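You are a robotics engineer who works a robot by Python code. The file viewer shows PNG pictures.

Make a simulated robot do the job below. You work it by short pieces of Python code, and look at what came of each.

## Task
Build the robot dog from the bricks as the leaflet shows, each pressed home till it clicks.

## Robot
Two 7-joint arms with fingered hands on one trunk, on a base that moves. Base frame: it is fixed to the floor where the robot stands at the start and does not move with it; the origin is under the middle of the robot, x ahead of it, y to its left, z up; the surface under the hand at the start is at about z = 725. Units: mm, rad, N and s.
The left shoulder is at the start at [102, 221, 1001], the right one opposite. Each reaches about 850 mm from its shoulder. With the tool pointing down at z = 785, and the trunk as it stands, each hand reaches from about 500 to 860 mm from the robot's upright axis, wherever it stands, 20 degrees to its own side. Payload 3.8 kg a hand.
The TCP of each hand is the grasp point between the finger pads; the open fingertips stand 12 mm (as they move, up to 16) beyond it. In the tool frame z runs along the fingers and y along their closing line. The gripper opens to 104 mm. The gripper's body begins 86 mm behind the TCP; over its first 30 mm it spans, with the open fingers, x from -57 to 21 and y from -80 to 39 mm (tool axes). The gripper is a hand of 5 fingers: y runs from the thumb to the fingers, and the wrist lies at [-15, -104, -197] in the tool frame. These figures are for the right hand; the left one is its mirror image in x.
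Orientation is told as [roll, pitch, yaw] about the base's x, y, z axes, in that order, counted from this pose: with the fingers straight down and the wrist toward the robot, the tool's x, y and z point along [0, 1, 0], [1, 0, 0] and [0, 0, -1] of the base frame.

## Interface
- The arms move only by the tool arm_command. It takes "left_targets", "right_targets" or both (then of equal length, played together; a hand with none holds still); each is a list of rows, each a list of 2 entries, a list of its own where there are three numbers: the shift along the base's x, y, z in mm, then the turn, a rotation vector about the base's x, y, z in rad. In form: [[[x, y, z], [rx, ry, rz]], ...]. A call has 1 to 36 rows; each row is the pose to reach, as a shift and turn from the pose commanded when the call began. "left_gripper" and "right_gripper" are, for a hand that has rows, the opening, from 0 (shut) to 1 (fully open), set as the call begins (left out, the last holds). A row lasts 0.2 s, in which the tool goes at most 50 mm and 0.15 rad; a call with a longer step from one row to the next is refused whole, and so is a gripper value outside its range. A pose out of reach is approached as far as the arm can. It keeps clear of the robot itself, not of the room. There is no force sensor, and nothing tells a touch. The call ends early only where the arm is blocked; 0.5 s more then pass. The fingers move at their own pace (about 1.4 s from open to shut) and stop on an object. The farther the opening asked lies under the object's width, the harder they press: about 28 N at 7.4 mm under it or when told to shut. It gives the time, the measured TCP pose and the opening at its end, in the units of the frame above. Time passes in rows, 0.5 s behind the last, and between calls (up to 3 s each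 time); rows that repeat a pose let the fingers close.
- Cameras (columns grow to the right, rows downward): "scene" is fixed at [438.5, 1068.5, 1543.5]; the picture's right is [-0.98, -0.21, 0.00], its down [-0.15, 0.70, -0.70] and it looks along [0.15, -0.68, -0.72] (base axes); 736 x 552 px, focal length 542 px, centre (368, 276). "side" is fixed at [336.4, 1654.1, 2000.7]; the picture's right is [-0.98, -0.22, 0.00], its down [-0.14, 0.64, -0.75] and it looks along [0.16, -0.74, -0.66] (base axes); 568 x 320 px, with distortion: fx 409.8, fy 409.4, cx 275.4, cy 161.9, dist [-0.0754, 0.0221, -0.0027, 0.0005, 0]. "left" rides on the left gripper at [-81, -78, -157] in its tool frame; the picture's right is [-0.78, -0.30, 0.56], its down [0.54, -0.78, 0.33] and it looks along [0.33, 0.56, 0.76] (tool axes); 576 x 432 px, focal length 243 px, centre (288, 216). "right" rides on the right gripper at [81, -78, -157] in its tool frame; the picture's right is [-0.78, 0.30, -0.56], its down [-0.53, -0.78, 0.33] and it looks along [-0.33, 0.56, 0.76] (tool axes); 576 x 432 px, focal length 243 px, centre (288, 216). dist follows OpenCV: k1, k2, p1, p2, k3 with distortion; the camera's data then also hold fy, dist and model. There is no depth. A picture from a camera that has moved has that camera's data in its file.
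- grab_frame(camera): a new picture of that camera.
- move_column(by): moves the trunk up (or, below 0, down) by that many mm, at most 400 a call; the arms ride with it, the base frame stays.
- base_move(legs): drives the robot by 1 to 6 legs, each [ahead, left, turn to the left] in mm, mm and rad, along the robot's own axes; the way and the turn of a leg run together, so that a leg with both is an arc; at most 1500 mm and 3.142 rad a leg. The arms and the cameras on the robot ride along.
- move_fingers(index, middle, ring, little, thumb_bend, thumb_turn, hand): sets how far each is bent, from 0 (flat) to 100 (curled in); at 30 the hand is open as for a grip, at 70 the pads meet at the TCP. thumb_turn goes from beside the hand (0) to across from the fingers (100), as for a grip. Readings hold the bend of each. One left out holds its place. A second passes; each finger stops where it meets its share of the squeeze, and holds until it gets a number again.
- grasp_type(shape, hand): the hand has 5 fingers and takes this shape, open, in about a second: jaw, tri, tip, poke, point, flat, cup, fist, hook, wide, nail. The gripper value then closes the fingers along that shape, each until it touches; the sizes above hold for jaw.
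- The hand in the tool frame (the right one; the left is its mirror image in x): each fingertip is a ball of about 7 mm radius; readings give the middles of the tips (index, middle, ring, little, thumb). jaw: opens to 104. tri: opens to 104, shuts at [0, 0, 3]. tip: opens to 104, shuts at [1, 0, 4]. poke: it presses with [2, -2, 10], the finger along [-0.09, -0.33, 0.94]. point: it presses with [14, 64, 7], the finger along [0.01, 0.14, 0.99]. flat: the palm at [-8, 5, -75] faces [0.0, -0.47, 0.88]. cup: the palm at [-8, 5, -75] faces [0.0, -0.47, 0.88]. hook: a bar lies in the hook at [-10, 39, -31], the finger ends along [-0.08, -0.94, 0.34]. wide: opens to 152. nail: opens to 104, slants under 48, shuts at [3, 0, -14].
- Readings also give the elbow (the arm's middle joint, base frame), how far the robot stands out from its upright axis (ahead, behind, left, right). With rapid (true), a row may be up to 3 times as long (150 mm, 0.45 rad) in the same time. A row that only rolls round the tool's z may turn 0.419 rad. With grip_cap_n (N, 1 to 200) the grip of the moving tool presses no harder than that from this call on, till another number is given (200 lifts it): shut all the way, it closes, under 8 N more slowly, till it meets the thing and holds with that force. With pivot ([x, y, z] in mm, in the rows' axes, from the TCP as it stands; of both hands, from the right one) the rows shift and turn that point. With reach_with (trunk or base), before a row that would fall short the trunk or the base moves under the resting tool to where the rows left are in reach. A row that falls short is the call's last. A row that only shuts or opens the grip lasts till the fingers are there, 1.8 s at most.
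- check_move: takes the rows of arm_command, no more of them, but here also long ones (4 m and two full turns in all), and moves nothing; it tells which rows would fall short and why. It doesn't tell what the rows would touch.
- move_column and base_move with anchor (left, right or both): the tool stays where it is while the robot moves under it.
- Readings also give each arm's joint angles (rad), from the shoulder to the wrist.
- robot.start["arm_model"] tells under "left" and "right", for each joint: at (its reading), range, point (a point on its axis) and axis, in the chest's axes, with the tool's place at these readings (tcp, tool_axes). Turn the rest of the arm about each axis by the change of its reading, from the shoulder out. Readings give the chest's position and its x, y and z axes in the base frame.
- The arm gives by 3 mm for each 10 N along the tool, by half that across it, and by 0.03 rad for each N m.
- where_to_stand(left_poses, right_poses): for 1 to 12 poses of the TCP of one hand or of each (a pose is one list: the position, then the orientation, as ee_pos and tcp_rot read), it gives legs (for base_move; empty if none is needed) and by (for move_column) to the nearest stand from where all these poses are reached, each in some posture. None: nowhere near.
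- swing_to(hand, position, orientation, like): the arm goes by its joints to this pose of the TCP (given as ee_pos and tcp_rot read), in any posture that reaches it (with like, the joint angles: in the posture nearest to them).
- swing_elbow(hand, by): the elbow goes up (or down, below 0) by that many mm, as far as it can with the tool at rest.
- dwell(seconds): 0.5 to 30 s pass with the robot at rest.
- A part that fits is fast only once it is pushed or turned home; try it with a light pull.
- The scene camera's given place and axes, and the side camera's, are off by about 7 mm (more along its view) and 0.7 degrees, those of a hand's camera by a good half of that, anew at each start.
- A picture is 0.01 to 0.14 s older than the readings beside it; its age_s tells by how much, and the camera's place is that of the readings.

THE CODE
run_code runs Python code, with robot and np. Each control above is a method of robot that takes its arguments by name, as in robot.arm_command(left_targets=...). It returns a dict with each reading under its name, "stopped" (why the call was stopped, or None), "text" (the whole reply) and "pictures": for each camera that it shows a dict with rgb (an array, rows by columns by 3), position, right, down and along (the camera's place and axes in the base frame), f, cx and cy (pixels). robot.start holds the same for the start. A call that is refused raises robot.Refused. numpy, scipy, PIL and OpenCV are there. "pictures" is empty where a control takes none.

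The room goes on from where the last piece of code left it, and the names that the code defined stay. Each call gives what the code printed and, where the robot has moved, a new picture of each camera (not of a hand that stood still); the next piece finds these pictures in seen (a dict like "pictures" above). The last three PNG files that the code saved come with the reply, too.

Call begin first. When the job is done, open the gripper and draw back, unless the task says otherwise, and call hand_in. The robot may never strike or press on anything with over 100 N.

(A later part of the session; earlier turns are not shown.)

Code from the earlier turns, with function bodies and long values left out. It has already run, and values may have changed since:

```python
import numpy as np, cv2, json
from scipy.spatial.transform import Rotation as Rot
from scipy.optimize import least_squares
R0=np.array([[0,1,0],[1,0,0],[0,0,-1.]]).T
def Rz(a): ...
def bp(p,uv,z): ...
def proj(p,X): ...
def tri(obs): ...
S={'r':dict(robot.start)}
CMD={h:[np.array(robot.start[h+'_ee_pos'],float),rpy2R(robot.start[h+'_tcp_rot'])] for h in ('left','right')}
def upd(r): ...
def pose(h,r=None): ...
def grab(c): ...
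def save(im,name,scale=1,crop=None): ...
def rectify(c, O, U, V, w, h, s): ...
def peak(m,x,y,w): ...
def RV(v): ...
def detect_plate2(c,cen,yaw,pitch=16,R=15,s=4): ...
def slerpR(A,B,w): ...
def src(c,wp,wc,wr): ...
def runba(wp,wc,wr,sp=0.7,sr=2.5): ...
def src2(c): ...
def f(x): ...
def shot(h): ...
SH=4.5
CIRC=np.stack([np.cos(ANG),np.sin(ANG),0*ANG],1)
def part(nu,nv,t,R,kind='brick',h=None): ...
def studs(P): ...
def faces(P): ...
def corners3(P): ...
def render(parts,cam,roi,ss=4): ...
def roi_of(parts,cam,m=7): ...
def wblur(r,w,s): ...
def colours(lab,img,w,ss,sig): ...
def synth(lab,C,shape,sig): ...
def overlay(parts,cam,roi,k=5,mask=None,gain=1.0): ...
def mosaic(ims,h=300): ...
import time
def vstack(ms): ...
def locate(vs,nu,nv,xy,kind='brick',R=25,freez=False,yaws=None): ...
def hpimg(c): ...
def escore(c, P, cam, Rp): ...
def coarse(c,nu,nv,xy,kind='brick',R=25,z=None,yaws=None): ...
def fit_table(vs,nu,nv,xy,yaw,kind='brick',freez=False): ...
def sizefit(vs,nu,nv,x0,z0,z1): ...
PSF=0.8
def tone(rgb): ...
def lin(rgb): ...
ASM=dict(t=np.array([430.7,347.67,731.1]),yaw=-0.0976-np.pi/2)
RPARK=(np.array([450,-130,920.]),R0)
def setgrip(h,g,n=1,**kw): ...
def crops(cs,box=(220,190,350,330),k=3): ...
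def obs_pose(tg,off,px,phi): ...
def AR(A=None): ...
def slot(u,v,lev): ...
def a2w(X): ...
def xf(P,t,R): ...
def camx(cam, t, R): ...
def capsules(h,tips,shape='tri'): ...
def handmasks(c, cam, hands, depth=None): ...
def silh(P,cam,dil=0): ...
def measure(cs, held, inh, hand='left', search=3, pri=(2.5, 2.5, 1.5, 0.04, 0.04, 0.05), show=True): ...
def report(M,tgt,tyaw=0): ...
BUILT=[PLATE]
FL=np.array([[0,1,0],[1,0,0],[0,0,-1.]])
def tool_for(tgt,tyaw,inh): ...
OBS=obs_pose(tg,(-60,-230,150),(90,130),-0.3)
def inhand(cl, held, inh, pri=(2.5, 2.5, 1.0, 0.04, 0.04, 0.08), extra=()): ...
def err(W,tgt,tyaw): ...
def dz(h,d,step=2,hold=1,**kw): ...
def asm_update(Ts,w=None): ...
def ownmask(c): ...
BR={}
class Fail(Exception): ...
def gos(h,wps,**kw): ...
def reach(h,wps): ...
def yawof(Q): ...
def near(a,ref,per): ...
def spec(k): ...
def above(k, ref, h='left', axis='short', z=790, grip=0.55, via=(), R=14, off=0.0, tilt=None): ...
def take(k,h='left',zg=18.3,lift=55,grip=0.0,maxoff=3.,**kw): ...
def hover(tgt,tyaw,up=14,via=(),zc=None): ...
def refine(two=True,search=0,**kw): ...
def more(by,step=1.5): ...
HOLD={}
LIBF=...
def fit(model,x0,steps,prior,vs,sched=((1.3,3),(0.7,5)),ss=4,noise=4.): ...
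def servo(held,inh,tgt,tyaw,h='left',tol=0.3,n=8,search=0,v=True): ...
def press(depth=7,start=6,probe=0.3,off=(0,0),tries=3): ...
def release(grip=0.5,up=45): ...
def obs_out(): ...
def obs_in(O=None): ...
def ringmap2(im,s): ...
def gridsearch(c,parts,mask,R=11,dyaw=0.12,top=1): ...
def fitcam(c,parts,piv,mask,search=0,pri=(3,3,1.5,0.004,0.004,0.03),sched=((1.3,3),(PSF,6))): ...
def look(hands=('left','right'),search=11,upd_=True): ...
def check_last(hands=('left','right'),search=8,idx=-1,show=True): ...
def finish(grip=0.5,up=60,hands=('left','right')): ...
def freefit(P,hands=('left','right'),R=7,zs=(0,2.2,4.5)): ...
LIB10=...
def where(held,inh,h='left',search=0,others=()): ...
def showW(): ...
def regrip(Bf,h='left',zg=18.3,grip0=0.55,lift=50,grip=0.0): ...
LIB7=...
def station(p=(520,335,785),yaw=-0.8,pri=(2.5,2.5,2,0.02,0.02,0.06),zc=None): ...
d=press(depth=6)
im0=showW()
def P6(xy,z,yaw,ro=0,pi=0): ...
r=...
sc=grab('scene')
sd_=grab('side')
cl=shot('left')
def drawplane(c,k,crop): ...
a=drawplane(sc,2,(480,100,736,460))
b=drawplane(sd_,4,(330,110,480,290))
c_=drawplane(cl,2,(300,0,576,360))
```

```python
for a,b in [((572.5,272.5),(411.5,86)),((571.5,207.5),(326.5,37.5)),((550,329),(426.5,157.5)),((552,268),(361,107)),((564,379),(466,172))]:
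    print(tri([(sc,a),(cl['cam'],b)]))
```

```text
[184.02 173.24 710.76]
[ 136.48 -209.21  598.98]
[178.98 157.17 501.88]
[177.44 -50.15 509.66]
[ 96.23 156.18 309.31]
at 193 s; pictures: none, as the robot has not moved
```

```python
LIB11=r'''
def base(): return np.array(S['r']['robot x, y, heading'],float)
def edge(y): return 357.6-0.0785*y
def clear(b):
    return min(edge(q[1])-q[0] for q in [b[:2]+Rz(b[2])[:2,:2]@np.array([x,y]) for x in (-212,212) for y in (-135,135)])
def drive(legs):
    b0=base(); r=upd(robot.base_move(legs=[[float(v) for v in l] for l in legs])); b1=base(); Rb=Rz(b1[2]-b0[2])
    for h in CMD:
        p,Q=CMD[h]; CMD[h]=[np.r_[b1[:2],0]+Rb@(p-np.r_[b0[:2],0]),Rb@Q]
    print('base',b1,'clear %.0f'%clear(b1),r['stopped'],[(pose(h)[0]-CMD[h][0]).round(1).tolist() for h in CMD])
    if r['stopped']: raise Fail(r['text'][:300])
def drive_to(b):
    b=np.array(b,float); b0=base(); xs=min(b0[0],b[0],0.); legs=[]
    def tr(d,th):
        v=Rz(-th)[:2,:2]@np.array(d,float)
        if np.linalg.norm(v)>3: legs.append([v[0],v[1],0])
    if b0[0]-xs>15: tr([xs-b0[0],0],b0[2]); x0=xs
    else: x0=b0[0]
    if abs(b[2])<abs(b0[2]):
        if abs(b[2]-b0[2])>0.01: legs.append([0,0,b[2]-b0[2]])
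        tr([xs-x0,b[1]-b0[1]],b[2])
    else:
        tr([xs-x0,b[1]-b0[1]],b0[2])
        if abs(b[2]-b0[2])>0.01: legs.append([0,0,b[2]-b0[2]])
    if legs: drive(legs)
    b0=base(); legs=[]; tr(b[:2]-b0[:2],b0[2])
    if legs and np.linalg.norm(b[:2]-b0[:2])>8: drive(legs)
def stand_for(xy,hy,dmax=555,ymax=480,marg=40):
    w=np.r_[xy,0]+Rz(hy)@R0@np.array([15,-104,0.]); best=None
    for th in (0,-0.25,-0.5,-0.75,-1.0):
        for y in np.arange(-300,ymax+1,20.):
            xm=clear(np.array([0,y,th]))-marg
            for x in (0,xm/2,xm):
                sh=np.array([x,y])+Rz(th)[:2,:2]@np.array([100,221.]); d=np.linalg.norm(w[:2]-sh)
                cost=abs(y)+3*x+500*abs(th)
                if d<dmax and (best is None or cost<best[0]): best=(cost,np.array([x,y,th]),d)
    return best
def topz(): return ASM['t'][2]+max(P['t'][2]+P['h'] for P in BUILT)+SH
def carry(h='left'):
    b=base(); p0,Q0=CMD[h]; z=max(880,topz()+70); Rb=Rz(b[2])
    p=np.r_[b[:2],0]+Rb@[470,400,z]; w=[([*p0[:2],max(z,p0[2])],Q0),(p,Rb@Rz(-0.4)@R0)]; reach(h,w); gos(h,w)
HOME=np.array([-15,-10,0.])
def obs_out():
    if np.linalg.norm(CMD['right'][0]-RPARK[0])>60:
        p,Q=CMD['right']; gos('right',[(p+[0,-15,50],Q),([480,60,max(900,p[2]+50)],Rz(0.5)@R0),RPARK])
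def obs_in(O=None):
    O=O or OBS
    if np.linalg.norm(CMD['right'][0]-RPARK[0])<60: gos('right',[([480,60,max(900,O[0][2]+50)],Rz(0.5)@R0),(O[0]+[0,-15,50],O[1]),O],hold=2)
    elif np.linalg.norm(CMD['right'][0]-O[0])>1: gos('right',[O],hold=2)
'''
exec(LIB11)
for k,yw in [('blk22b',1.13-np.pi/2),('blue22',-0.15),('blk24',0.41-np.pi/2),('wh22c',0.13),('wh22d',0.3),('red26a',0.19-np.pi/2),('wh28b',-0.37),('red24',0.7-np.pi/2),('yel22',-0.77),('wh22a',-0.6)]:
    print(k,stand_for(BR[k]['xy'],yw))
obs_out(); carry()
st=stand_for(BR['blk22b']['xy'],-0.44)[1]; drive_to(st)
```

```text
blk22b (np.float64(782.9054033444746), array([ 30.97, 440.  ,  -0.5 ]), np.float64(553.3021221237865))
blue22 (np.float64(841.7914599560537), array([ 48.93, 320.  ,  -0.75]), np.float64(553.6544374816933))
blk24 None
wh22c (np.float64(200.0), array([  0., 200.,   0.]), np.float64(554.6347227304352))
wh22d (np.float64(220.0), array([  0., 220.,   0.]), np.float64(546.7121503670314))
red26a (np.float64(795.9214599560538), array([ 53.64, 260.  ,  -0.75]), np.float64(554.7270682319493))
wh28b (np.float64(80.0), array([ 0., 80.,  0.]), np.float64(541.5804530847988))
red24 (np.float64(145.0), array([ 0.  , 20.  , -0.25]), np.float64(554.3014034496259))
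yel22 (np.float64(720.7014599560538), array([  81.9 , -100.  ,   -0.75]), np.float64(554.440451674264))
wh22a (np.float64(0.0), array([0., 0., 0.]), np.float64(336.0664510512879))
base [ -1.6 448.3  -0.5] clear 72 None [[-2.0, -0.8, 1.7], [-4.7, -1.4, -1.1]]
base [ 29.3 441.8  -0.5] clear 42 None [[0.7, -0.4, -0.6], [-0.7, -2.0, -1.7]]
at 205 s; pictures: scene, right, left, side
```

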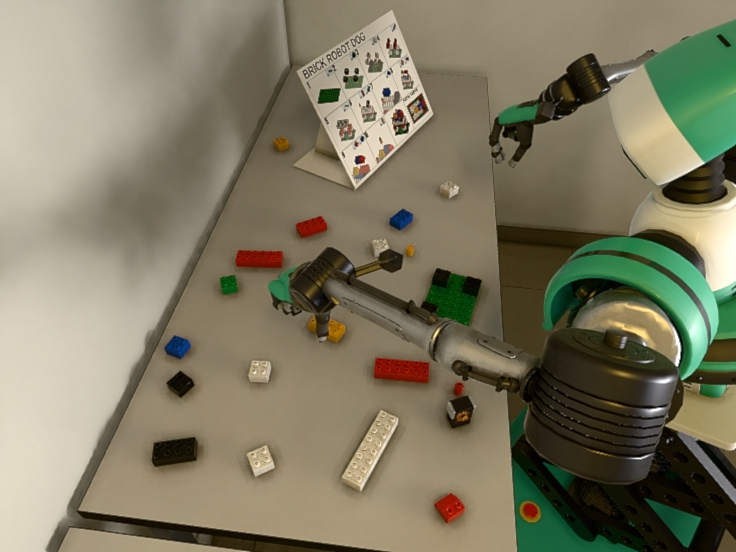

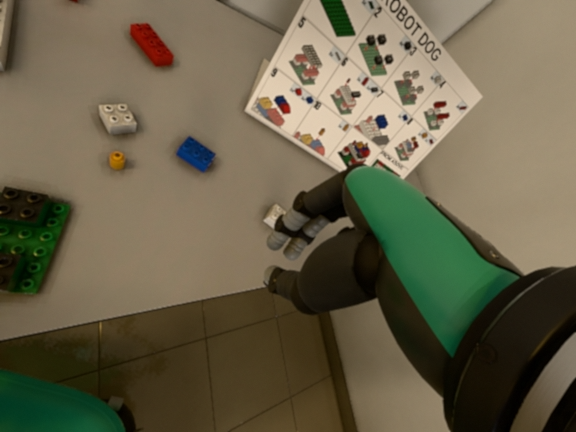

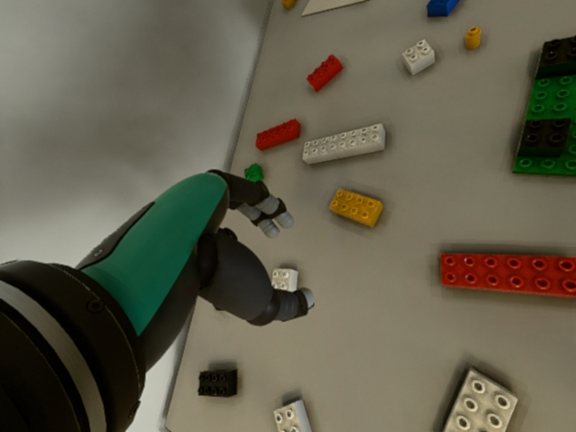

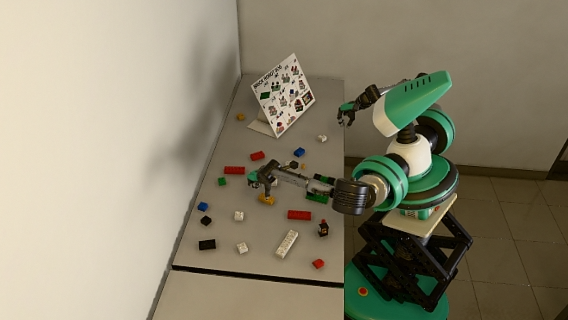

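```python
gos('left',[([680,760,870],Rz(-0.5)@R0)],hold=2); cA=ownmask(shot('left'))
m=above('blk22b',-0.44); cB=BR['blk22b']['c']
ims=[m]
for k,c in (('wh22d',cA),('wh28b',cA),('blue22',cB),('wh22c',cA)):
    nu,nv,kind=spec(k)
    try:
        x,sd,m,e=locate([c],nu,nv,BR[k]['xy'],kind,R=14); print(k,x[:3],x[:2]-BR[k]['xy'],e); ims.append(m); BR[k].update(xy=x[:2],yaw=x[2])
    except Exception as ex: print(k,ex)
save(mosaic(ims,150),'a.png')
```

```text
blk22b seen [858.29 642.9    1.18] moved [4.2  2.41] [4.9]
blk22b seen [858.25 642.92   1.18] moved [-0.04  0.02] [5.0]
wh22d [675.49 742.52   0.7 ] [2.49 4.52] [6.7]
wh28b [512.63 685.39   1.31] [ 0.63 -0.61] [7.7]
blue22 [899.45 571.58   1.41] [4.94 1.58] [3.7]
wh22c [734.93 587.88   0.15] [1.11 0.81] [5.0]
at 211 s; pictures: scene, left, side, a.png
```

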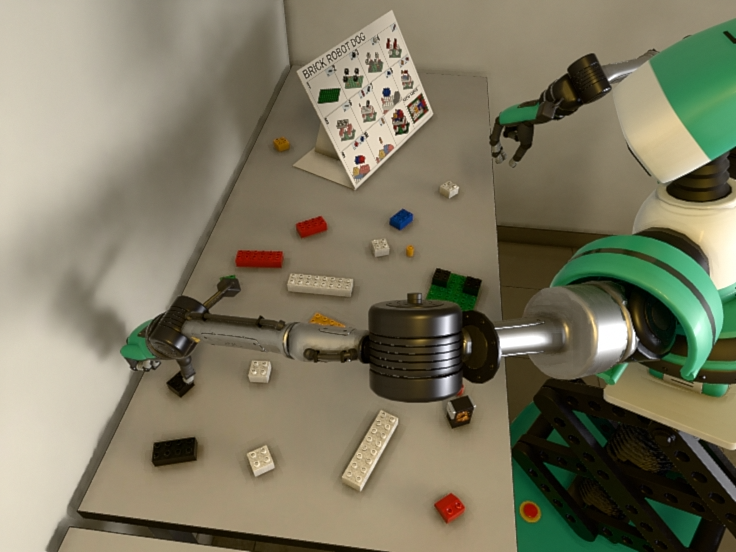

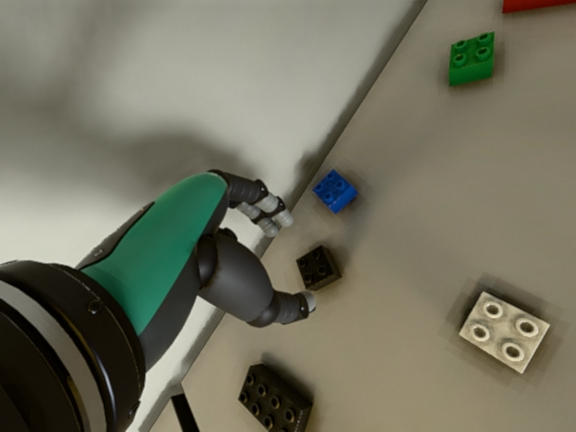

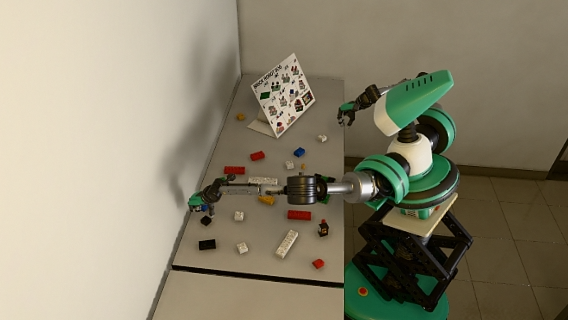

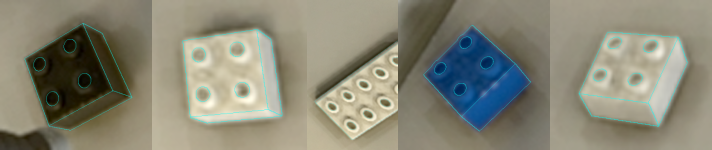

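```python
print([bp(cB['cam'],u,724) for u in [(427,2),(345,122),(181,384)]])
x,sd,m,e=locate([cB],4,2,BR['blk24']['xy'],R=14); print(x,e); BR['blk24'].update(xy=x[:2],yaw=x[2])
im1=take('blk22b'); carry(); drive_to(HOME)
im=station(); save(mosaic([im1,im],300),'a.png')
```

```text
[array([966.59, 326.85, 724.  ]), array([955.73, 493.02, 724.  ]), array([910.62, 869.94, 724.  ])]
[810.77 758.74   0.4  724.   743.2 ] [10.3]
before closing [ 0.37  1.47 17.45] yaw 0.007 [2.4]
closed 20.9 [-10.0, 18.2, 4.3] [7.6, 17.9, 3.8] [-0.5, -21.7, 2.5]
in hand [ 0.31 -1.05 16.86] rot mrad [  4.  -2. -19.] sd [0.26 0.29 0.63] [13. 14.  9.] e [0.8]
base [-14.3 -20.4   0. ] clear 151 None [[-0.8, 1.3, -0.8], [-1.1, -3.0, -1.2]]
base [-14.3 -11.    0. ] clear 150 None [[-1.7, 1.5, -0.9], [-2.3, -3.4, -1.2]]
inh [ 0.31 -1.05 16.86] -> [-1.03 -2.49 14.96] rot [ -4. -37. -73.] sd [0.11 0.1  0.11] e [1.1, 6.2, 3.3, 6.7] [[0.8, -0.7, 1.3], [0.7, -2.5, 1.6]]
at 231 s; pictures: scene, right, left, side, a.png
```

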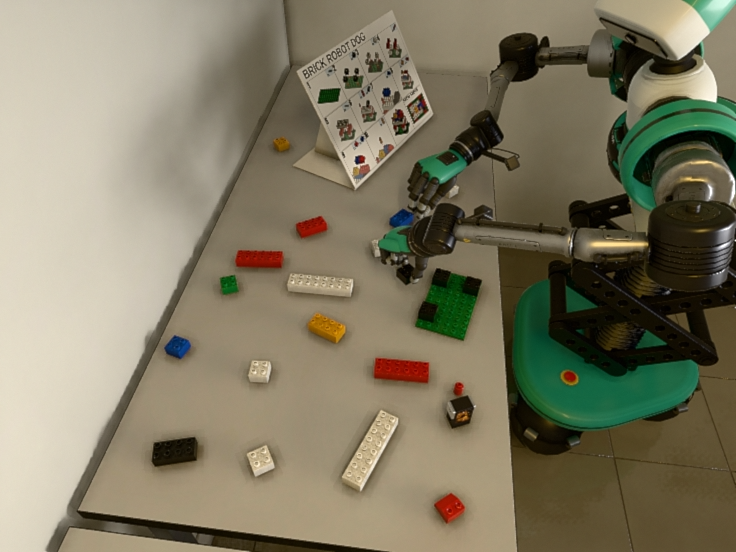

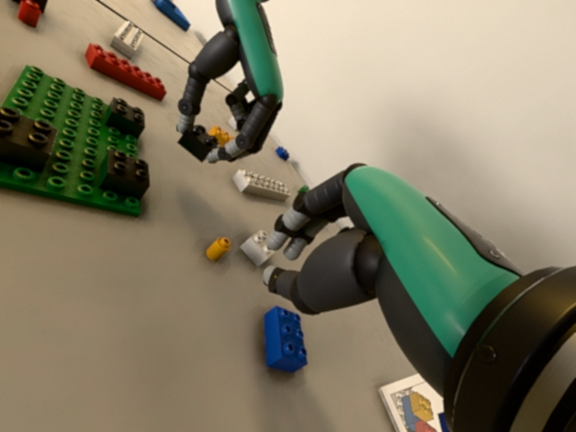

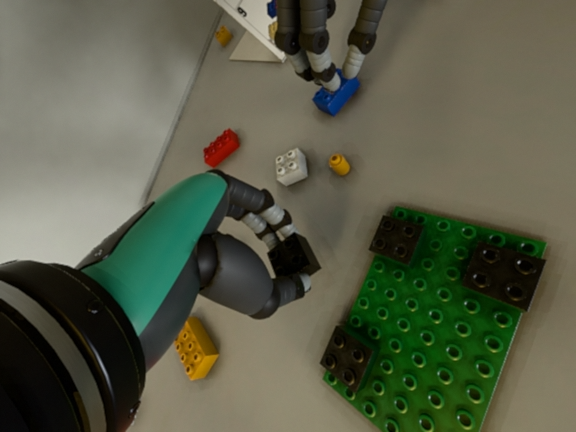

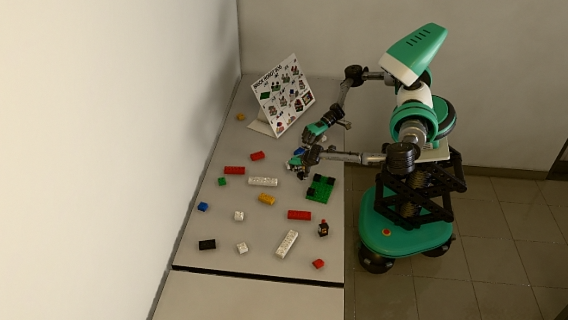

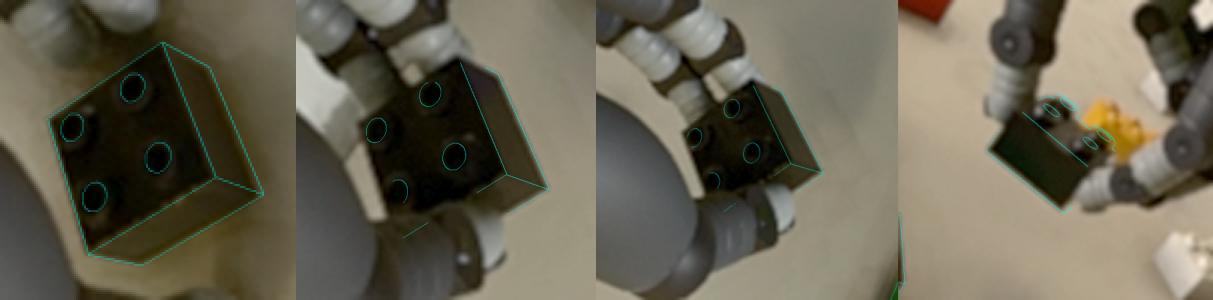

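```python
M=HOLD['M']
ih,im2=inhand([HOLD['plain']],HOLD['held'],HOLD['inh'],pri=(3,3,4,0.02,0.02,0.08))
ih,im2=inhand([shot('left') for i in range(3)],HOLD['held'],(np.array([0.3,-1.0,16.9]),FL),pri=(3,3,4,0.02,0.02,0.08))
Bf=dict(HOLD['held'],t=M['t'],R=M['R']); cam=M['cams'][1]
print(S['r']['left_fingertips'])
save(mosaic([overlay([Bf],cam,roi_of([Bf],cam,8),10),overlay([],cam,roi_of([Bf],cam,8),10),overlay(BUILT,cam,roi_of(BUILT,cam,8),4)],450),'a.png')
```

```text
in hand [-0.63 -1.77 15.8 ] rot mrad [  2. -24. -81.] sd [0.52 0.65 1.42] [18. 17. 12.] e [0.9]
in hand [-0.27 -1.65 16.01] rot mrad [ 15.  16. -84.] sd [0.27 0.37 0.8 ] [15. 12.  7.] e [1.0, 0.9, 0.8]
[[-8.8, 18.5, 4.1], [9.2, 16.9, 4.7], [24.8, -3.8, -65.4], [36.3, -6.0, -71.6], [-2.4, -21.8, 3.3]]
at 231 s; pictures: a.png
```

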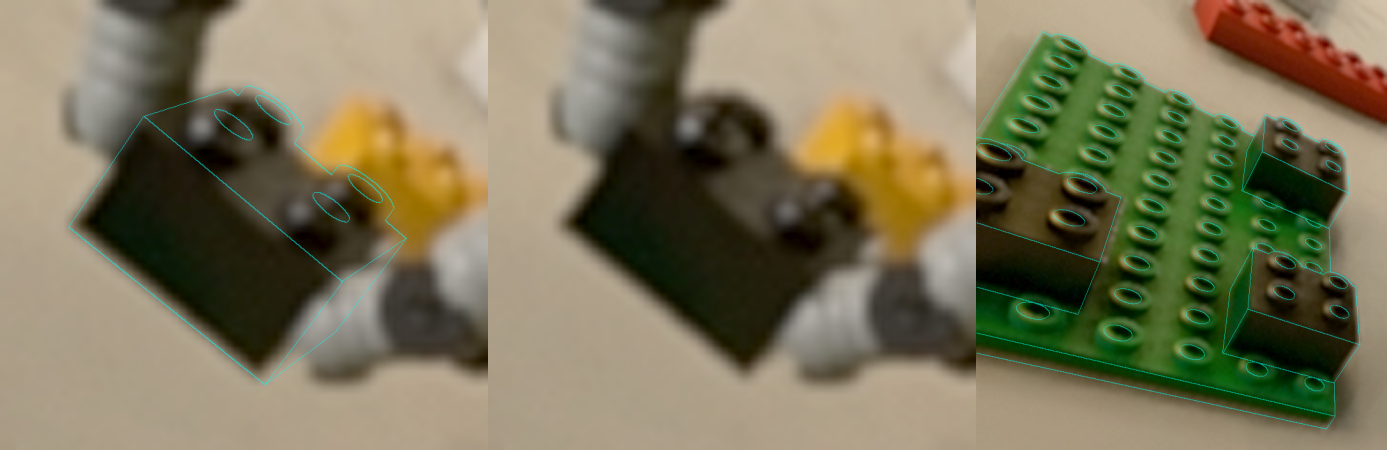

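```python
HOLD['inh']=(np.array([-0.6,-2.0,15.5]),RV([0,0,-0.08])@FL)
hover(slot(1.5,0.5,0),0,up=12)
d=press(depth=6)
print(S['r']['left_fingertips']); im0=showW()
if d[2]<1.0: save(mosaic([im0,finish()],350),'a.png')
else: save(im0,'a.png')
```

```text
servo (0.1 -0.1 0.4|4 -1 -12) (-0.1 -0.6 0.8|7 0 -5) (-0.2 -0.5 -0.2|6 -1 -11) (0.7 0.2 -0.0|7 -1 -13) (-0.5 -0.1 -0.0|4 0 -7) (0.1 0.7 0.3|4 -2 -7) (1.1 0.7 -0.9|5 -1 -10) (-0.0 -0.1 0.4|7 0 -11)
cmd:actual 4.3:4.9 2.3:5.0 0.3:3.7 | last [-0.38 -0.04  3.68] [  3.  -3. -17.]
cmd:actual -1.3:4.0 -2.9:2.5 -4.4:2.1 -6.0:1.3 | last [-0.48 -0.74  1.35] [  8.  -5. -15.]
[[-7.5, 16.6, 3.0], [9.0, 15.0, 2.8], [24.8, -3.8, -65.4], [36.3, -6.0, -71.6], [-0.9, -23.1, 3.8]]
at 244 s; pictures: scene, left, side, a.png
```

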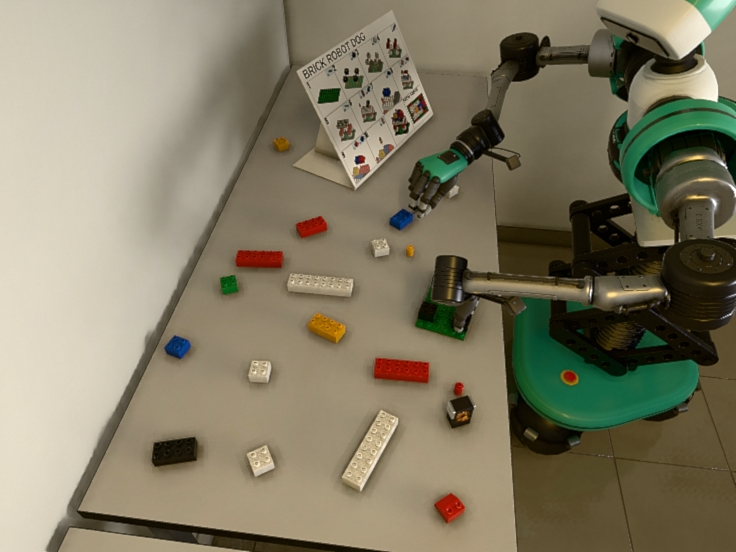

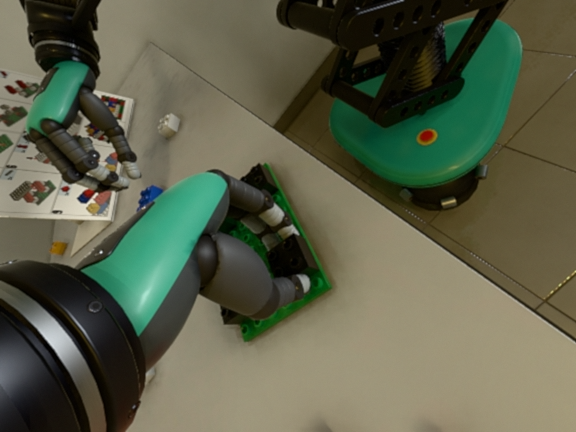

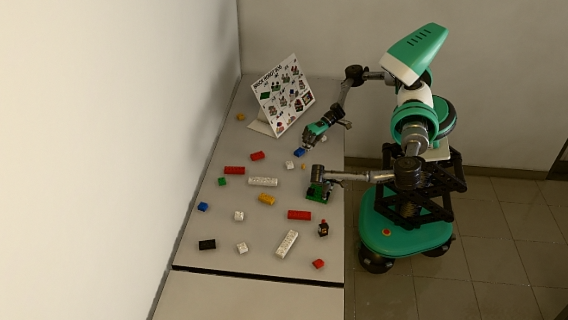

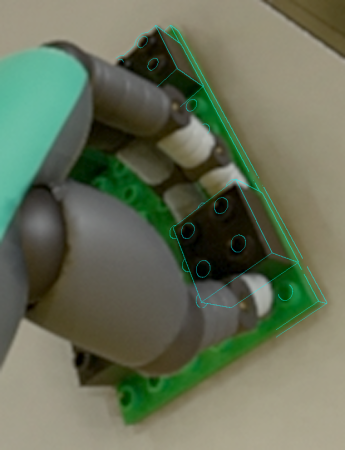

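```python
HOLD['d'][2]=0; HOLD['z']-=0; release(0.5,60); P4=BUILT.pop()
p,Q=CMD['left']; gos('left',[(p+[55,0,5],Q)],hold=2)
im0=look(('left',))
Bf,im=freefit(P4,R=4); save(mosaic([im0,im],400),'a.png')
```

```text
left asm [427.95 345.99 732.24] yaw -1.696 e 3.2
0 [-2.69 -1.41  3.35] [ 0.01  0.16 -0.02] 7.159066438674927
2.2 [-2.32 -1.45  4.01] [ 0.01 -0.01 -0.03] 6.90657114982605
4.5 [-2.44 -1.52  4.05] [ 0.   -0.04 -0.03] 6.916908502578735
at 250 s; pictures: scene, left, side, a.png
```

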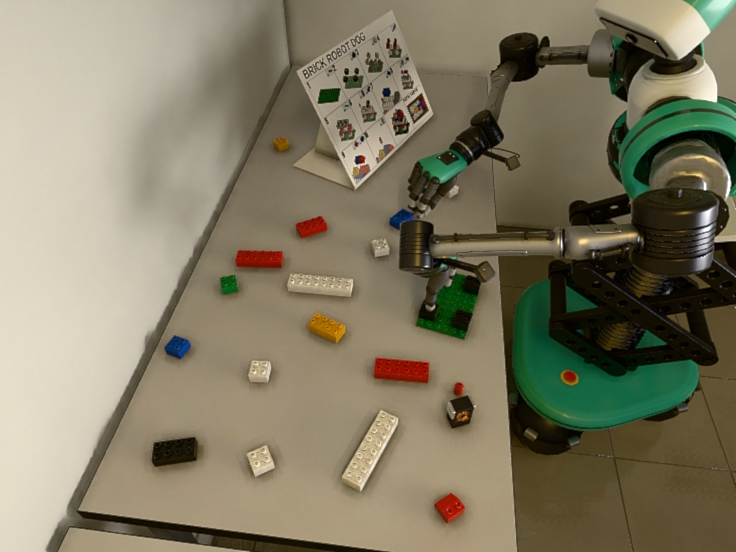

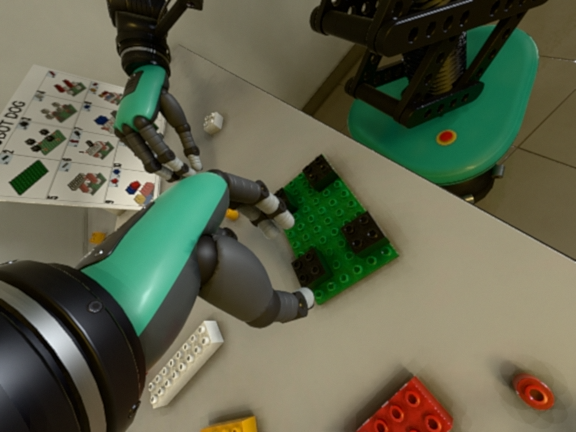

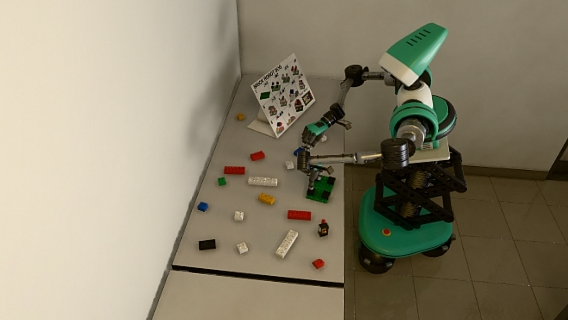

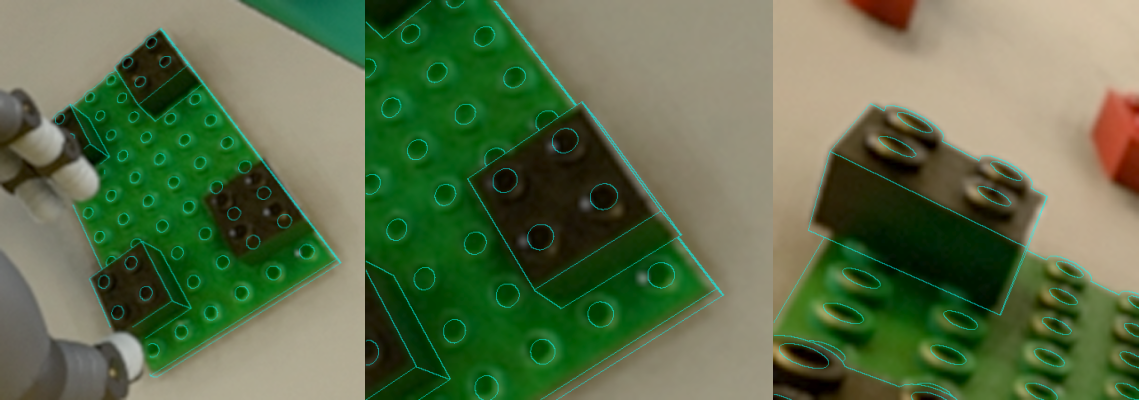

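```python
LIB12=r'''
OO={'off':np.array([0.3,-2.0,0.8])}
def where2(held,inh,h='left',search=0,others=(),ipri=(0.5,0.5,0.35,0.008,0.008,0.02),updin=True):
    inh=HOLD['inh']; o='right' if h=='left' else 'left'; cs=[shot(h),shot(o)]; hs=[(c['hand'],c['tp'],c['tips']) for c in cs]
    p,Q=cs[0]['tp']; cz=np.array([0,0,13.]); Ra=AR()
    Bw=dict(held,t=p+Q@inh[0],R=Q@inh[1],ord=1); piv=Ra.T@(Bw['t']-ASM['t']); pw=a2w(piv)
    masks=[];m0=[]
    for c in cs:
        fr,al=handmasks(c,c['cam'],hs,np.linalg.norm(Bw['t']+[0,0,12]-c['cam']['position']))
        al2=cv2.dilate(al.astype(np.uint8),np.ones((3,3),np.uint8))>0
        masks.append(~fr&~(al2&~silh([Bw],c['cam'],-1))); m0.append(~al2&~silh([Bw],c['cam'],4))
    # the observer stands still and sees the whole build: it tells whether the plate has moved
    keep=dict(ASM); ASM['t']=ASM['t']+OO['off']
    To,vo=fitcam(cs[1],BUILT,piv,m0[1],0,sched=((2,2),(1.3,3),(PSF,3))); ASM.update(keep)
    dv=To[0]+To[1]@piv-OO['off']-pw; dy=Rot.from_matrix(To[1]@Ra.T).as_rotvec()[2]-OO.get('yaw',0); mv=np.linalg.norm(dv[:2])+40*abs(dy)
    if mv>1.5: pw=pw+np.r_[dv[:2],0]; Ra=Rz(dy)@Ra
    po=To[0]+To[1]@piv
    def Th(x): R=RV(x[3:6])@Ra; return pw+[0,0,OO.get('z',0.8)]+x[:3]-R@piv,R
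    def Tb(x): R=RV(x[9:12])@To[1]; return po+x[6:9]-R@piv,R
    def IH(x): Rb=RV(x[15:18])@inh[1]; return inh[0]+inh[1]@cz+x[12:15]-Rb@cz,Rb
    def BA(x):
        t,R=Th(x); a,Rb=IH(x); return dict(held,t=R.T@(p+Q@a-t),R=R.T@Q@Rb,ord=1)
    def model(x):
        P=BUILT+[BA(x)]; return [(P,camx(cs[0]['cam'],*Th(x))),(P,camx(cs[1]['cam'],*Tb(x)))]
    x0=np.zeros(18); V=[dict(img=c['rgb'],roi=roi_of(P,cam,5),mask=m) for c,(P,cam),m in zip(cs,model(x0),masks)]
    ip=list(ipri)
    if held['kind']=='round': ip[5]=1e-4
    x,sd=fit(model,x0,[.4]*3+[.006]*3+[.4]*3+[.006]*3+[.4]*3+[.02]*3,[1.5,1.5,1,.003,.003,.01,1.5,1.5,1,.003,.003,.006]+ip,V,sched=((1.3,3),(PSF,6)),ss=3)
    B=BA(x); t,R=Th(x); asm_update([(t,R)]); tb,Rb=Tb(x)
    OO['off']=0.7*OO['off']+0.3*(tb+Rb@piv-a2w(piv)); OO['yaw']=0.7*OO.get('yaw',0)+0.3*Rot.from_matrix(Rb@AR().T).as_rotvec()[2]
    if updin: HOLD['inh']=IH(x)
    if mv>1.5: print('  [observer: plate moved %.1f]'%mv)
    M_=model(x); HOLD['W']=W=dict(t=B['t'],R=B['R'],T=(t,R),cs=cs,e=[round(v['e'],1) for v in V],cams=[m[1] for m in M_],ms=masks,mv=0,x=x,sd=sd)
    return W
def showW(m=25):
    W=HOLD['W']; B=dict(HOLD['held'],t=W['t'],R=W['R'],ord=1)
    return mosaic([overlay(BUILT+[B],cam,roi_of([B],cam,m),4,k) for cam,k in zip(W['cams'],W['ms'])],380)
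where=where2
'''
exec(LIB12)
LIB7=LIB7.replace("p,Q=CMD[h]; Ra=AR(); g=1.0","inh=HOLD['inh']; p,Q=CMD[h]; Ra=AR(); g=1.0"); exec(LIB7)
Bf['t'][2]=4.2; Bf['R']=Rz(-0.03+np.pi/2)
im1=regrip(Bf,grip0=0.45)
im=station(); 
hover(slot(1.5,0.5,0),np.pi/2,up=10)
t0=time.time()
for i in range(2):
    W=where(HOLD['held'],HOLD['inh']); print(err(W,HOLD['tgt'],np.pi/2),W['e'],HOLD['inh'][0],W['sd'][:3],OO,time.time()-t0)
save(vstack([mosaic([im1,im],250),showW()]),'a.png')
```

```text
closed 22.6 [[-9.0, 17.9, 4.8], [8.7, 18.7, 3.5], [24.9, -7.5, -62.4], [35.7, -7.7, -67.0], [0.0, -21.7, 3.4]]
in hand [ 0.33 -1.54 17.78] rot mrad [ -2.   3. -10.] sd [0.45 0.56 1.01] [13. 12. 16.] e [2.3]
inh [ 0.33 -1.54 17.78] -> [-1.05 -1.68 16.74] rot [ -4. -33.  -5.] sd [0.12 0.09 0.1 ] e [1.0, 6.8, 3.2, 7.5] [[-0.7, -0.9, 0.4], [-0.7, -1.5, -0.3]]
  [observer: plate moved 3.0]
(array([-1.9 ,  0.75,  8.55]), array([ 0.01, -0.02,  0.02])) [3.1, 7.4] [-1.65 -2.42 16.02] [0.07 0.06 0.16] {'off': array([ 0.47, -2.37,  1.09]), 'yaw': np.float64(-0.0017056450048620094)} 5.331981897354126
  [observer: plate moved 1.8]
(array([-3.71,  1.46,  8.6 ]), array([ 0.  , -0.07,  0.02])) [2.6, 7.8] [-1.03 -3.4  15.11] [0.08 0.06 0.18] {'off': array([ 0.78, -2.92,  1.61]), 'yaw': np.float64(-0.0035466080901314255)} 10.117981910705566
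at 265 s; pictures: scene, left, side, a.png
```

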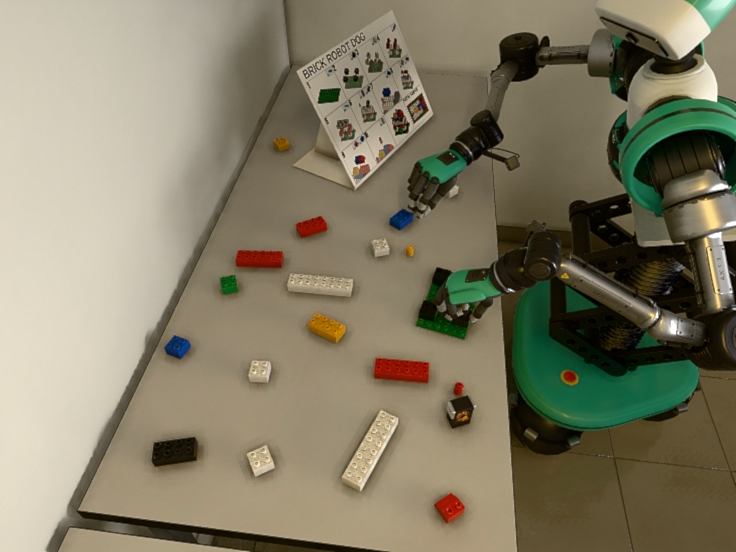

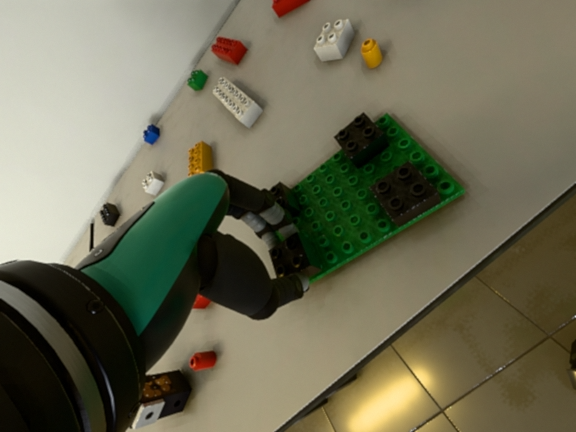

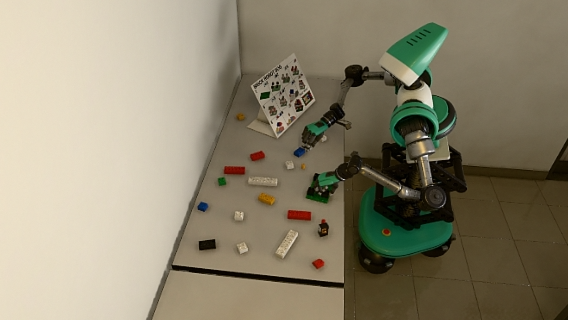

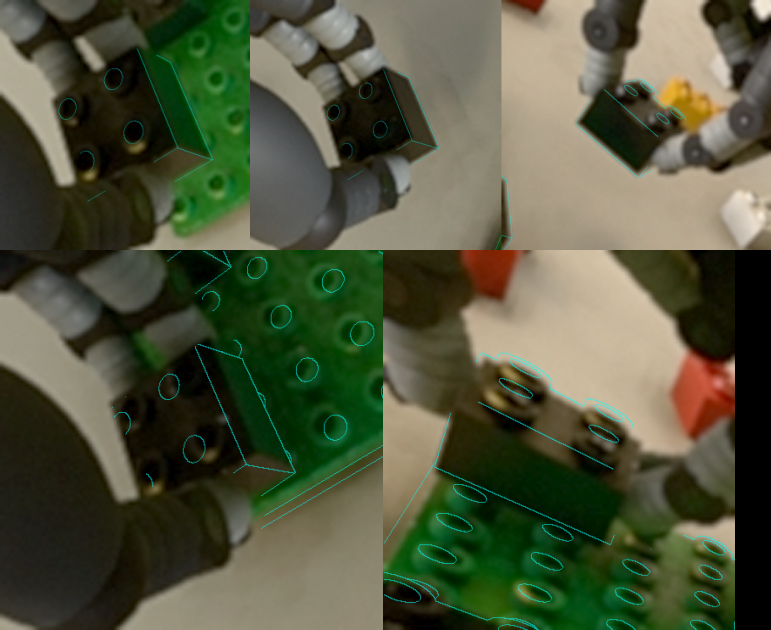

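```python
exec(LIB10)
im0=look(('left',))
HOLD['inh']=(np.array([-0.6,-1.6,16.9]),FL.copy()); HOLD.pop('eref',None)
ih,im2=inhand([HOLD['plain']],HOLD['held'],HOLD['inh'],pri=(2,2,0.1,0.005,0.005,0.08))
ih2,im3=inhand([shot('left')],HOLD['held'],ih,pri=(1,1,0.1,0.005,0.005,0.04))
HOLD['inh']=ih
for i in range(2):
    W=where(HOLD['held'],HOLD['inh']); print(err(W,HOLD['tgt'],np.pi/2),W['e'])
print(S['r']['left_fingertips'])
save(mosaic([im2,im3,showW()],350),'a.png')
```

```text
left asm [426.5  345.16 731.89] yaw -1.699 e 3.5
in hand [-0.72 -1.31 16.9 ] rot mrad [ 0.  0. -7.] sd [0.1  0.16 0.1 ] [ 5.  5. 10.] e [1.0]
in hand [-0.89 -1.93 16.9 ] rot mrad [  1.   1. -14.] sd [0.16 0.26 0.1 ] [ 5.  5. 14.] e [2.4]
(array([-1.61,  1.62,  8.13]), array([ 0.  ,  0.04, -0.01])) 3.109511137008667
(array([-1.56,  2.06,  7.52]), array([-0.  ,  0.04, -0.01])) 2.7690601348876953
[[-9.0, 17.9, 4.8], [9.3, 18.2, 4.1], [24.3, -4.2, -65.0], [37.1, -6.6, -70.1], [-1.6, -21.4, 3.3]]
at 265 s; pictures: a.png
```

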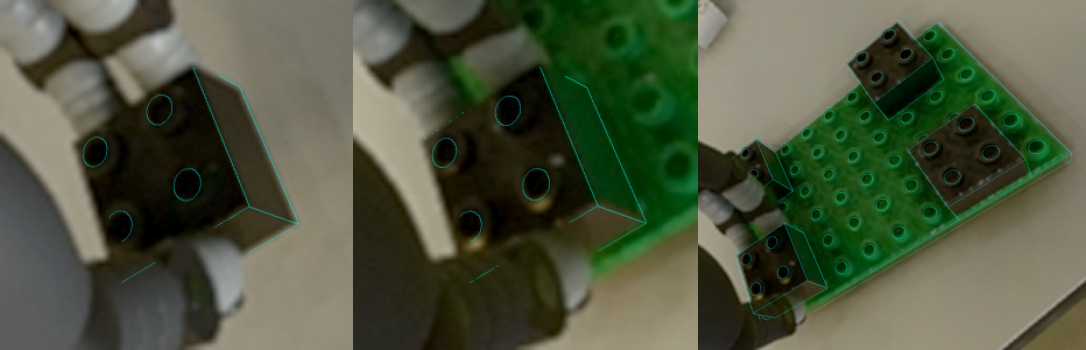

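```python
LIBF=LIBF.replace("        for it in range(nit):\n","        prev=None; nit=nit+(1 if sig>1 else 8)\n        for it in range(nit):\n")
LIBF=LIBF.replace("x=x+dy@Bk*(1.15 if it<nit-1 else 1.0)\n","""g_=1.2
            if prev is not None and it%2==1 and it<nit-1:
                rho=float(dy@prev/(prev@prev+1e-12)); cs_=dy@prev/np.sqrt((dy@dy)*(prev@prev)+1e-12)
                if cs_>0.6: g_=min(1.2/(1-min(rho,0.8)),max(1.2,1.5/(np.abs(dy).max()+1e-9)))
            prev=dy; x=x+dy@Bk*g_; STAT['it']=it
""").replace("(0.03 if sig<1 else 0.08)","(0.015 if sig<1 else 0.06)").replace("it%3==0","it%5==0")
STAT={}; exec(LIBF)
for i in range(5):
    ASM['t']=ASM['t']+np.r_[np.random.randn(2)*0.6,0]; t0=time.time()
    W=where(HOLD['held'],HOLD['inh']); d,rv=err(W,HOLD['tgt'],np.pi/2); print(d,(rv*1000).round(),'%.2f'%W['e'],W['T'][0],STAT,'%.1fs'%(time.time()-t0))
ih,im2=inhand([HOLD['plain']],HOLD['held'],HOLD['inh'],pri=(2,2,3,0.005,0.005,0.08))
```

```text
[plate seems moved by 2.1, e 3.3]
[-1.83  3.56  6.18] [-2. 41. -9.] 3.35 [424.18 345.3  734.19] {'it': 13} 3.5s
  [plate seems moved by 2.0, e 3.3]
[-1.64  4.06  5.32] [ 0. 41. -6.] 3.32 [423.55 345.5  735.  ] {'it': 13} 3.8s
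  [plate seems moved by 1.9, e 3.3]
[-1.43  5.48  5.25] [-21.  40.  -5.] 3.29 [422.24 345.86 735.59] {'it': 13} 3.6s
[-1.27  5.69  4.87] [-20.  46.   1.] 3.37 [421.71 345.9  736.2 ] {'it': 8} 1.7s
  [plate seems moved by 2.2, e 3.0]
[-1.48  6.5   3.55] [-18.  47.   4.] 3.01 [420.69 345.76 737.5 ] {'it': 13} 3.4s
in hand [-0.36 -0.84 17.88] rot mrad [ 1.  1. -5.] sd [0.44 0.51 1.2 ] [ 5.  5. 10.] e [1.0]
at 265 s; pictures: none, as the robot has not moved
```

```python
W=HOLD['W']; c=W['c']; m=W['m']; a=showW()
ASM.update(t=np.array([426.5,345.16,731.1]),yaw=-1.699)
piv=slot(1.5,0.5,0)
def costat(c,parts,m,t,R,roi,sig=PSF):
    cam=camx(c['cam'],t,R); a,b,cc,d=roi; im=np.ascontiguousarray(lin(c['rgb'])[b:d,a:cc]); w=m[b:d,a:cc].astype(np.float32); sc=(95*(cv2.GaussianBlur(im,(0,0),1.5)+0.012)**-0.545)
    lab=render(parts,cam,roi,4); C=colours(lab,im,w,4,sig); sy=synth(lab,C,im.shape,sig); r=(im-sy)*sc; r=r-wblur(r,w,3*sig+1); e=np.sqrt((r**2).mean(2))
    return float((np.log(1+(e/10)**2)*w).sum()),sy,e*w
cam=camx(c['cam'],ASM['t'],AR()); roi=roi_of(BUILT,cam,8)
T,v=fitcam(c,BUILT,piv,m,0); print(T[0],Rot.from_matrix(T[1]@AR().T).as_rotvec()*1000,v['e'],STAT)
print(costat(c,BUILT,m,*T,roi)[0],costat(c,BUILT,m,*W['T'],roi)[0],costat(c,BUILT,m,ASM['t']+[0,0,0.8],AR(),roi)[0])
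print(gridsearch(c,BUILT,m,top=2))
_,sy,e=costat(c,BUILT,m,*T,roi)
g=lambda x:(255*np.clip(x,0,1)**(0.7/2.2)).astype(np.uint8)
save(mosaic([a,g(sy),np.repeat(np.clip(e*10,0,255).astype(np.uint8)[...,None],3,2)],420),'a.png')
```

```text
[425.37 345.18 733.03] [-2.57  2.75 -0.89] 3.201906204223633 {'it': 13}
5933.77587890625 5496.63720703125 5895.7001953125
[(array([0., 1., 0.]), np.float64(-5.551115123125783e-17), np.float64(11.760656661924259)), (array([-0.5, -7. ,  0. ]), np.float64(-5.551115123125783e-17), np.float64(5.595175170339644))]
at 265 s; pictures: a.png
```

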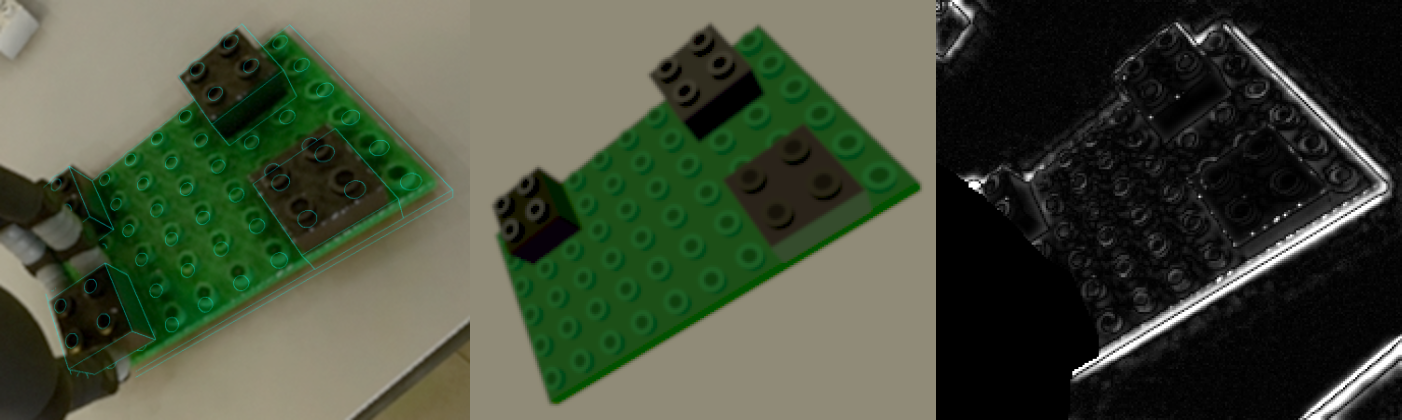

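```python
LIB13=r'''
fitcam_r=fitcam
def ringmap3(im,s):
    g=np.log(im.astype(np.float32).max(2)+15); g=np.clip(g-cv2.GaussianBlur(g,(0,0),4*s),-0.6,0.3)
    rr=np.hypot(*np.meshgrid(np.arange(-6*s,6*s+1),np.arange(-6*s,6*s+1)))/s
    d=(rr<2.6).astype(np.float32); g2=((rr>3.1)&(rr<4.6)).astype(np.float32)
    return cv2.GaussianBlur(cv2.filter2D(g,-1,g2/g2.sum()-d/d.sum()),(0,0),1.5)
def detect_studs(cam,parts,mask,win=2.5,s=4):
    lab=render(parts,cam,(0,0,576,432),2).astype(int); out=[]; lev={}
    for i,P in enumerate(parts):
        for X in studs(P)@P['R'].T+P['t']+[0,0,SH]:
            u=proj(cam,X+CIRC[::3]*3.8); u2=proj(cam,X+CIRC[::3]*6.0).astype(int)
            if u2.min()<2 or u2[:,0].max()>573 or u2[:,1].max()>429: continue
            l=lab[(u[:,1]*2).astype(int),(u[:,0]*2).astype(int)]
            if ((l-1)//10==i).all() and ((l-1)%10>=6).all() and mask[u2[:,1],u2[:,0]].all():
                bg=(lab[u2[:,1]*2,u2[:,0]*2]-1)//10; lev.setdefault(round(X[2],1),[]).append((X,i,(bg==i).mean()))
    for z,L_ in lev.items():
        Xs=np.array([a[0] for a in L_]); O=np.r_[Xs[:,:2].min(0)-16,z]; wh=np.ptp(Xs[:,:2],axis=0)+32
        m=ringmap3(rectify(cam,O,[1,0,0],[0,1,0],wh[0],wh[1],s),s)
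        for X,i,fr in L_:
            q=peak(m,(X[0]-O[0])*s,(X[1]-O[1])*s,int(win*s))
            if q is None or q[2]<0.06: continue
            Y=O+[q[0]/s,q[1]/s,0]
            if np.abs(Y-X)[:2].max()<win-0.3: out.append((X,proj(cam,Y),i,q[2],fr))
    return out
def ringfit(c,parts,piv,mask,search=0,pri=(2.5,2.5,1.2,0.003,0.003,0.03),**kw):
    t0,Ra=ASM['t']+[0,0,0.5],AR()
    if search>3:
        d,a,sc=gridsearch(c,parts,mask,R=int(search),top=1)[0]; t0,Ra=t0+Ra@d,Rz(a)@Ra
    pw=t0+Ra@piv; x=np.zeros(6); pri=np.array(pri)
    def T(x): R=RV(x[3:])@Ra; return pw+x[:3]-R@piv,R
    for it in range(2):
        D=detect_studs(camx(c['cam'],*T(x)),parts,mask,3.0 if it==0 else 2.0)
        if len(D)<3: return T(x),dict(e=9.,n=len(D),sd=pri,D=D)
        X=np.array([d[0] for d in D]); U=np.array([d[1] for d in D]); w=np.array([min(1,d[3]/0.2)*(1 if d[4]>0.95 else 0.4) for d in D])
        f=lambda x:np.r_[((proj(camx(c['cam'],*T(x)),X)-U)*w[:,None]).ravel()/0.25,x/pri]
        s=least_squares(f,x,loss='soft_l1',x_scale=[1,1,1,.01,.01,.01]); x=s.x
    r=np.linalg.norm(proj(camx(c['cam'],*T(x)),X)-U,axis=1)
    return T(x),dict(e=float(np.median(r)),n=len(D),sd=np.sqrt(np.diag(np.linalg.inv(s.jac.T@s.jac))),D=D,r=r)
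def outmask(c,parts):
    # hide the plate's outline, whose contact shadow biases the fit
    cam=camx(c['cam'],ASM['t'],AR()); top=dict(parts[0],t=parts[0]['t']+[0,0,6.3],h=0.1)
    return ~(silh([parts[0]],cam,7)&~silh([top],cam,-4)&~(silh(parts[1:],cam,-1) if len(parts)>1 else False))
def fitcam(c,parts,piv,mask,search=0,**kw):
    if c['hand']==HOLD.get('h','left'): return ringfit(c,parts,piv,mask,search)
    return fitcam_r(c,parts,piv,mask&outmask(c,parts),0,pri=(1.5,1.5,1.0,0.002,0.002,0.008),sched=((1.3,3),(PSF,3)))
def where(held,inh,h='left',search=0,others=()):
    c=shot(h); p,Q=c['tp']; Bw=dict(held,t=p+Q@inh[0],R=Q@inh[1],ord=1); piv=AR().T@(Bw['t']-ASM['t']); piv[2]=min(piv[2],max(P['t'][2]+P['h'] for P in BUILT))
    fr,al=handmasks(c,c['cam'],[(h,c['tp'],c['tips'])]+[(o,CMD[o],np.array(S['r'][o+'_fingertips'])) for o in CMD if o!=h])
    m=~al&~silh([Bw],c['cam'],2)
    (t,R),v=ringfit(c,BUILT,piv,m,6)
    mv=np.linalg.norm((t+R@piv-a2w(piv))[:2])+40*abs(Rot.from_matrix(R@AR().T).as_rotvec()[2])
    if mv>2 or v['e']>0.4 or v['n']<8: print('  [moved %.1f, e %.2f, n %d]'%(mv,v['e'],v['n']))
    if v['e']>0.8: raise Fail('lost the plate')
    asm_update([(t,R)])
    HOLD['W']=W=dict(t=R.T@(Bw['t']-t),R=R.T@Bw['R'],T=(t,R),c=c,e=v['e'],cam=camx(c['cam'],t,R),m=m,mv=mv,v=v)
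    return W
'''
exec(LIB13)
for i in range(5):
    ASM['t']=ASM['t']+np.r_[np.random.randn(2)*1.5,0]; t0=time.time()
    W=where(HOLD['held'],HOLD['inh']); d,rv=err(W,HOLD['tgt'],np.pi/2); print(d,(rv*1000).round(),'%.2f'%W['e'],W['v']['n'],W['T'][0],W['v']['sd'][:3],'%.1fs'%(time.time()-t0))
print([(d[2],round(r,1)) for d,r in zip(W['v']['D'],W['v']['r']) if d[2]>0])
save(showW(),'a.png')
```

```text
[-1.47  0.77  8.56] [ 1. 39. -8.] 0.20 41 [426.94 345.3  731.62] [0.16 0.06 0.28] 1.6s
[-1.46  0.75  8.57] [ 1. 39. -8.] 0.21 41 [426.95 345.3  731.62] [0.15 0.06 0.27] 1.6s
[-1.47  0.79  8.53] [ 1. 39. -8.] 0.23 41 [426.93 345.3  731.65] [0.16 0.06 0.28] 1.7s
[-1.46  0.77  8.56] [ 1. 39. -8.] 0.20 41 [426.94 345.31 731.63] [0.15 0.05 0.27] 1.6s
[-1.47  0.81  8.49] [ 1. 39. -8.] 0.20 41 [426.92 345.31 731.67] [0.16 0.05 0.28] 1.5s
[(1, np.float64(0.1)), (1, np.float64(0.3)), (1, np.float64(0.2)), (1, np.float64(0.3)), (2, np.float64(0.6)), (3, np.float64(0.7)), (3, np.float64(0.6)), (3, np.float64(0.4)), (3, np.float64(0.4))]
at 265 s; pictures: a.png
```

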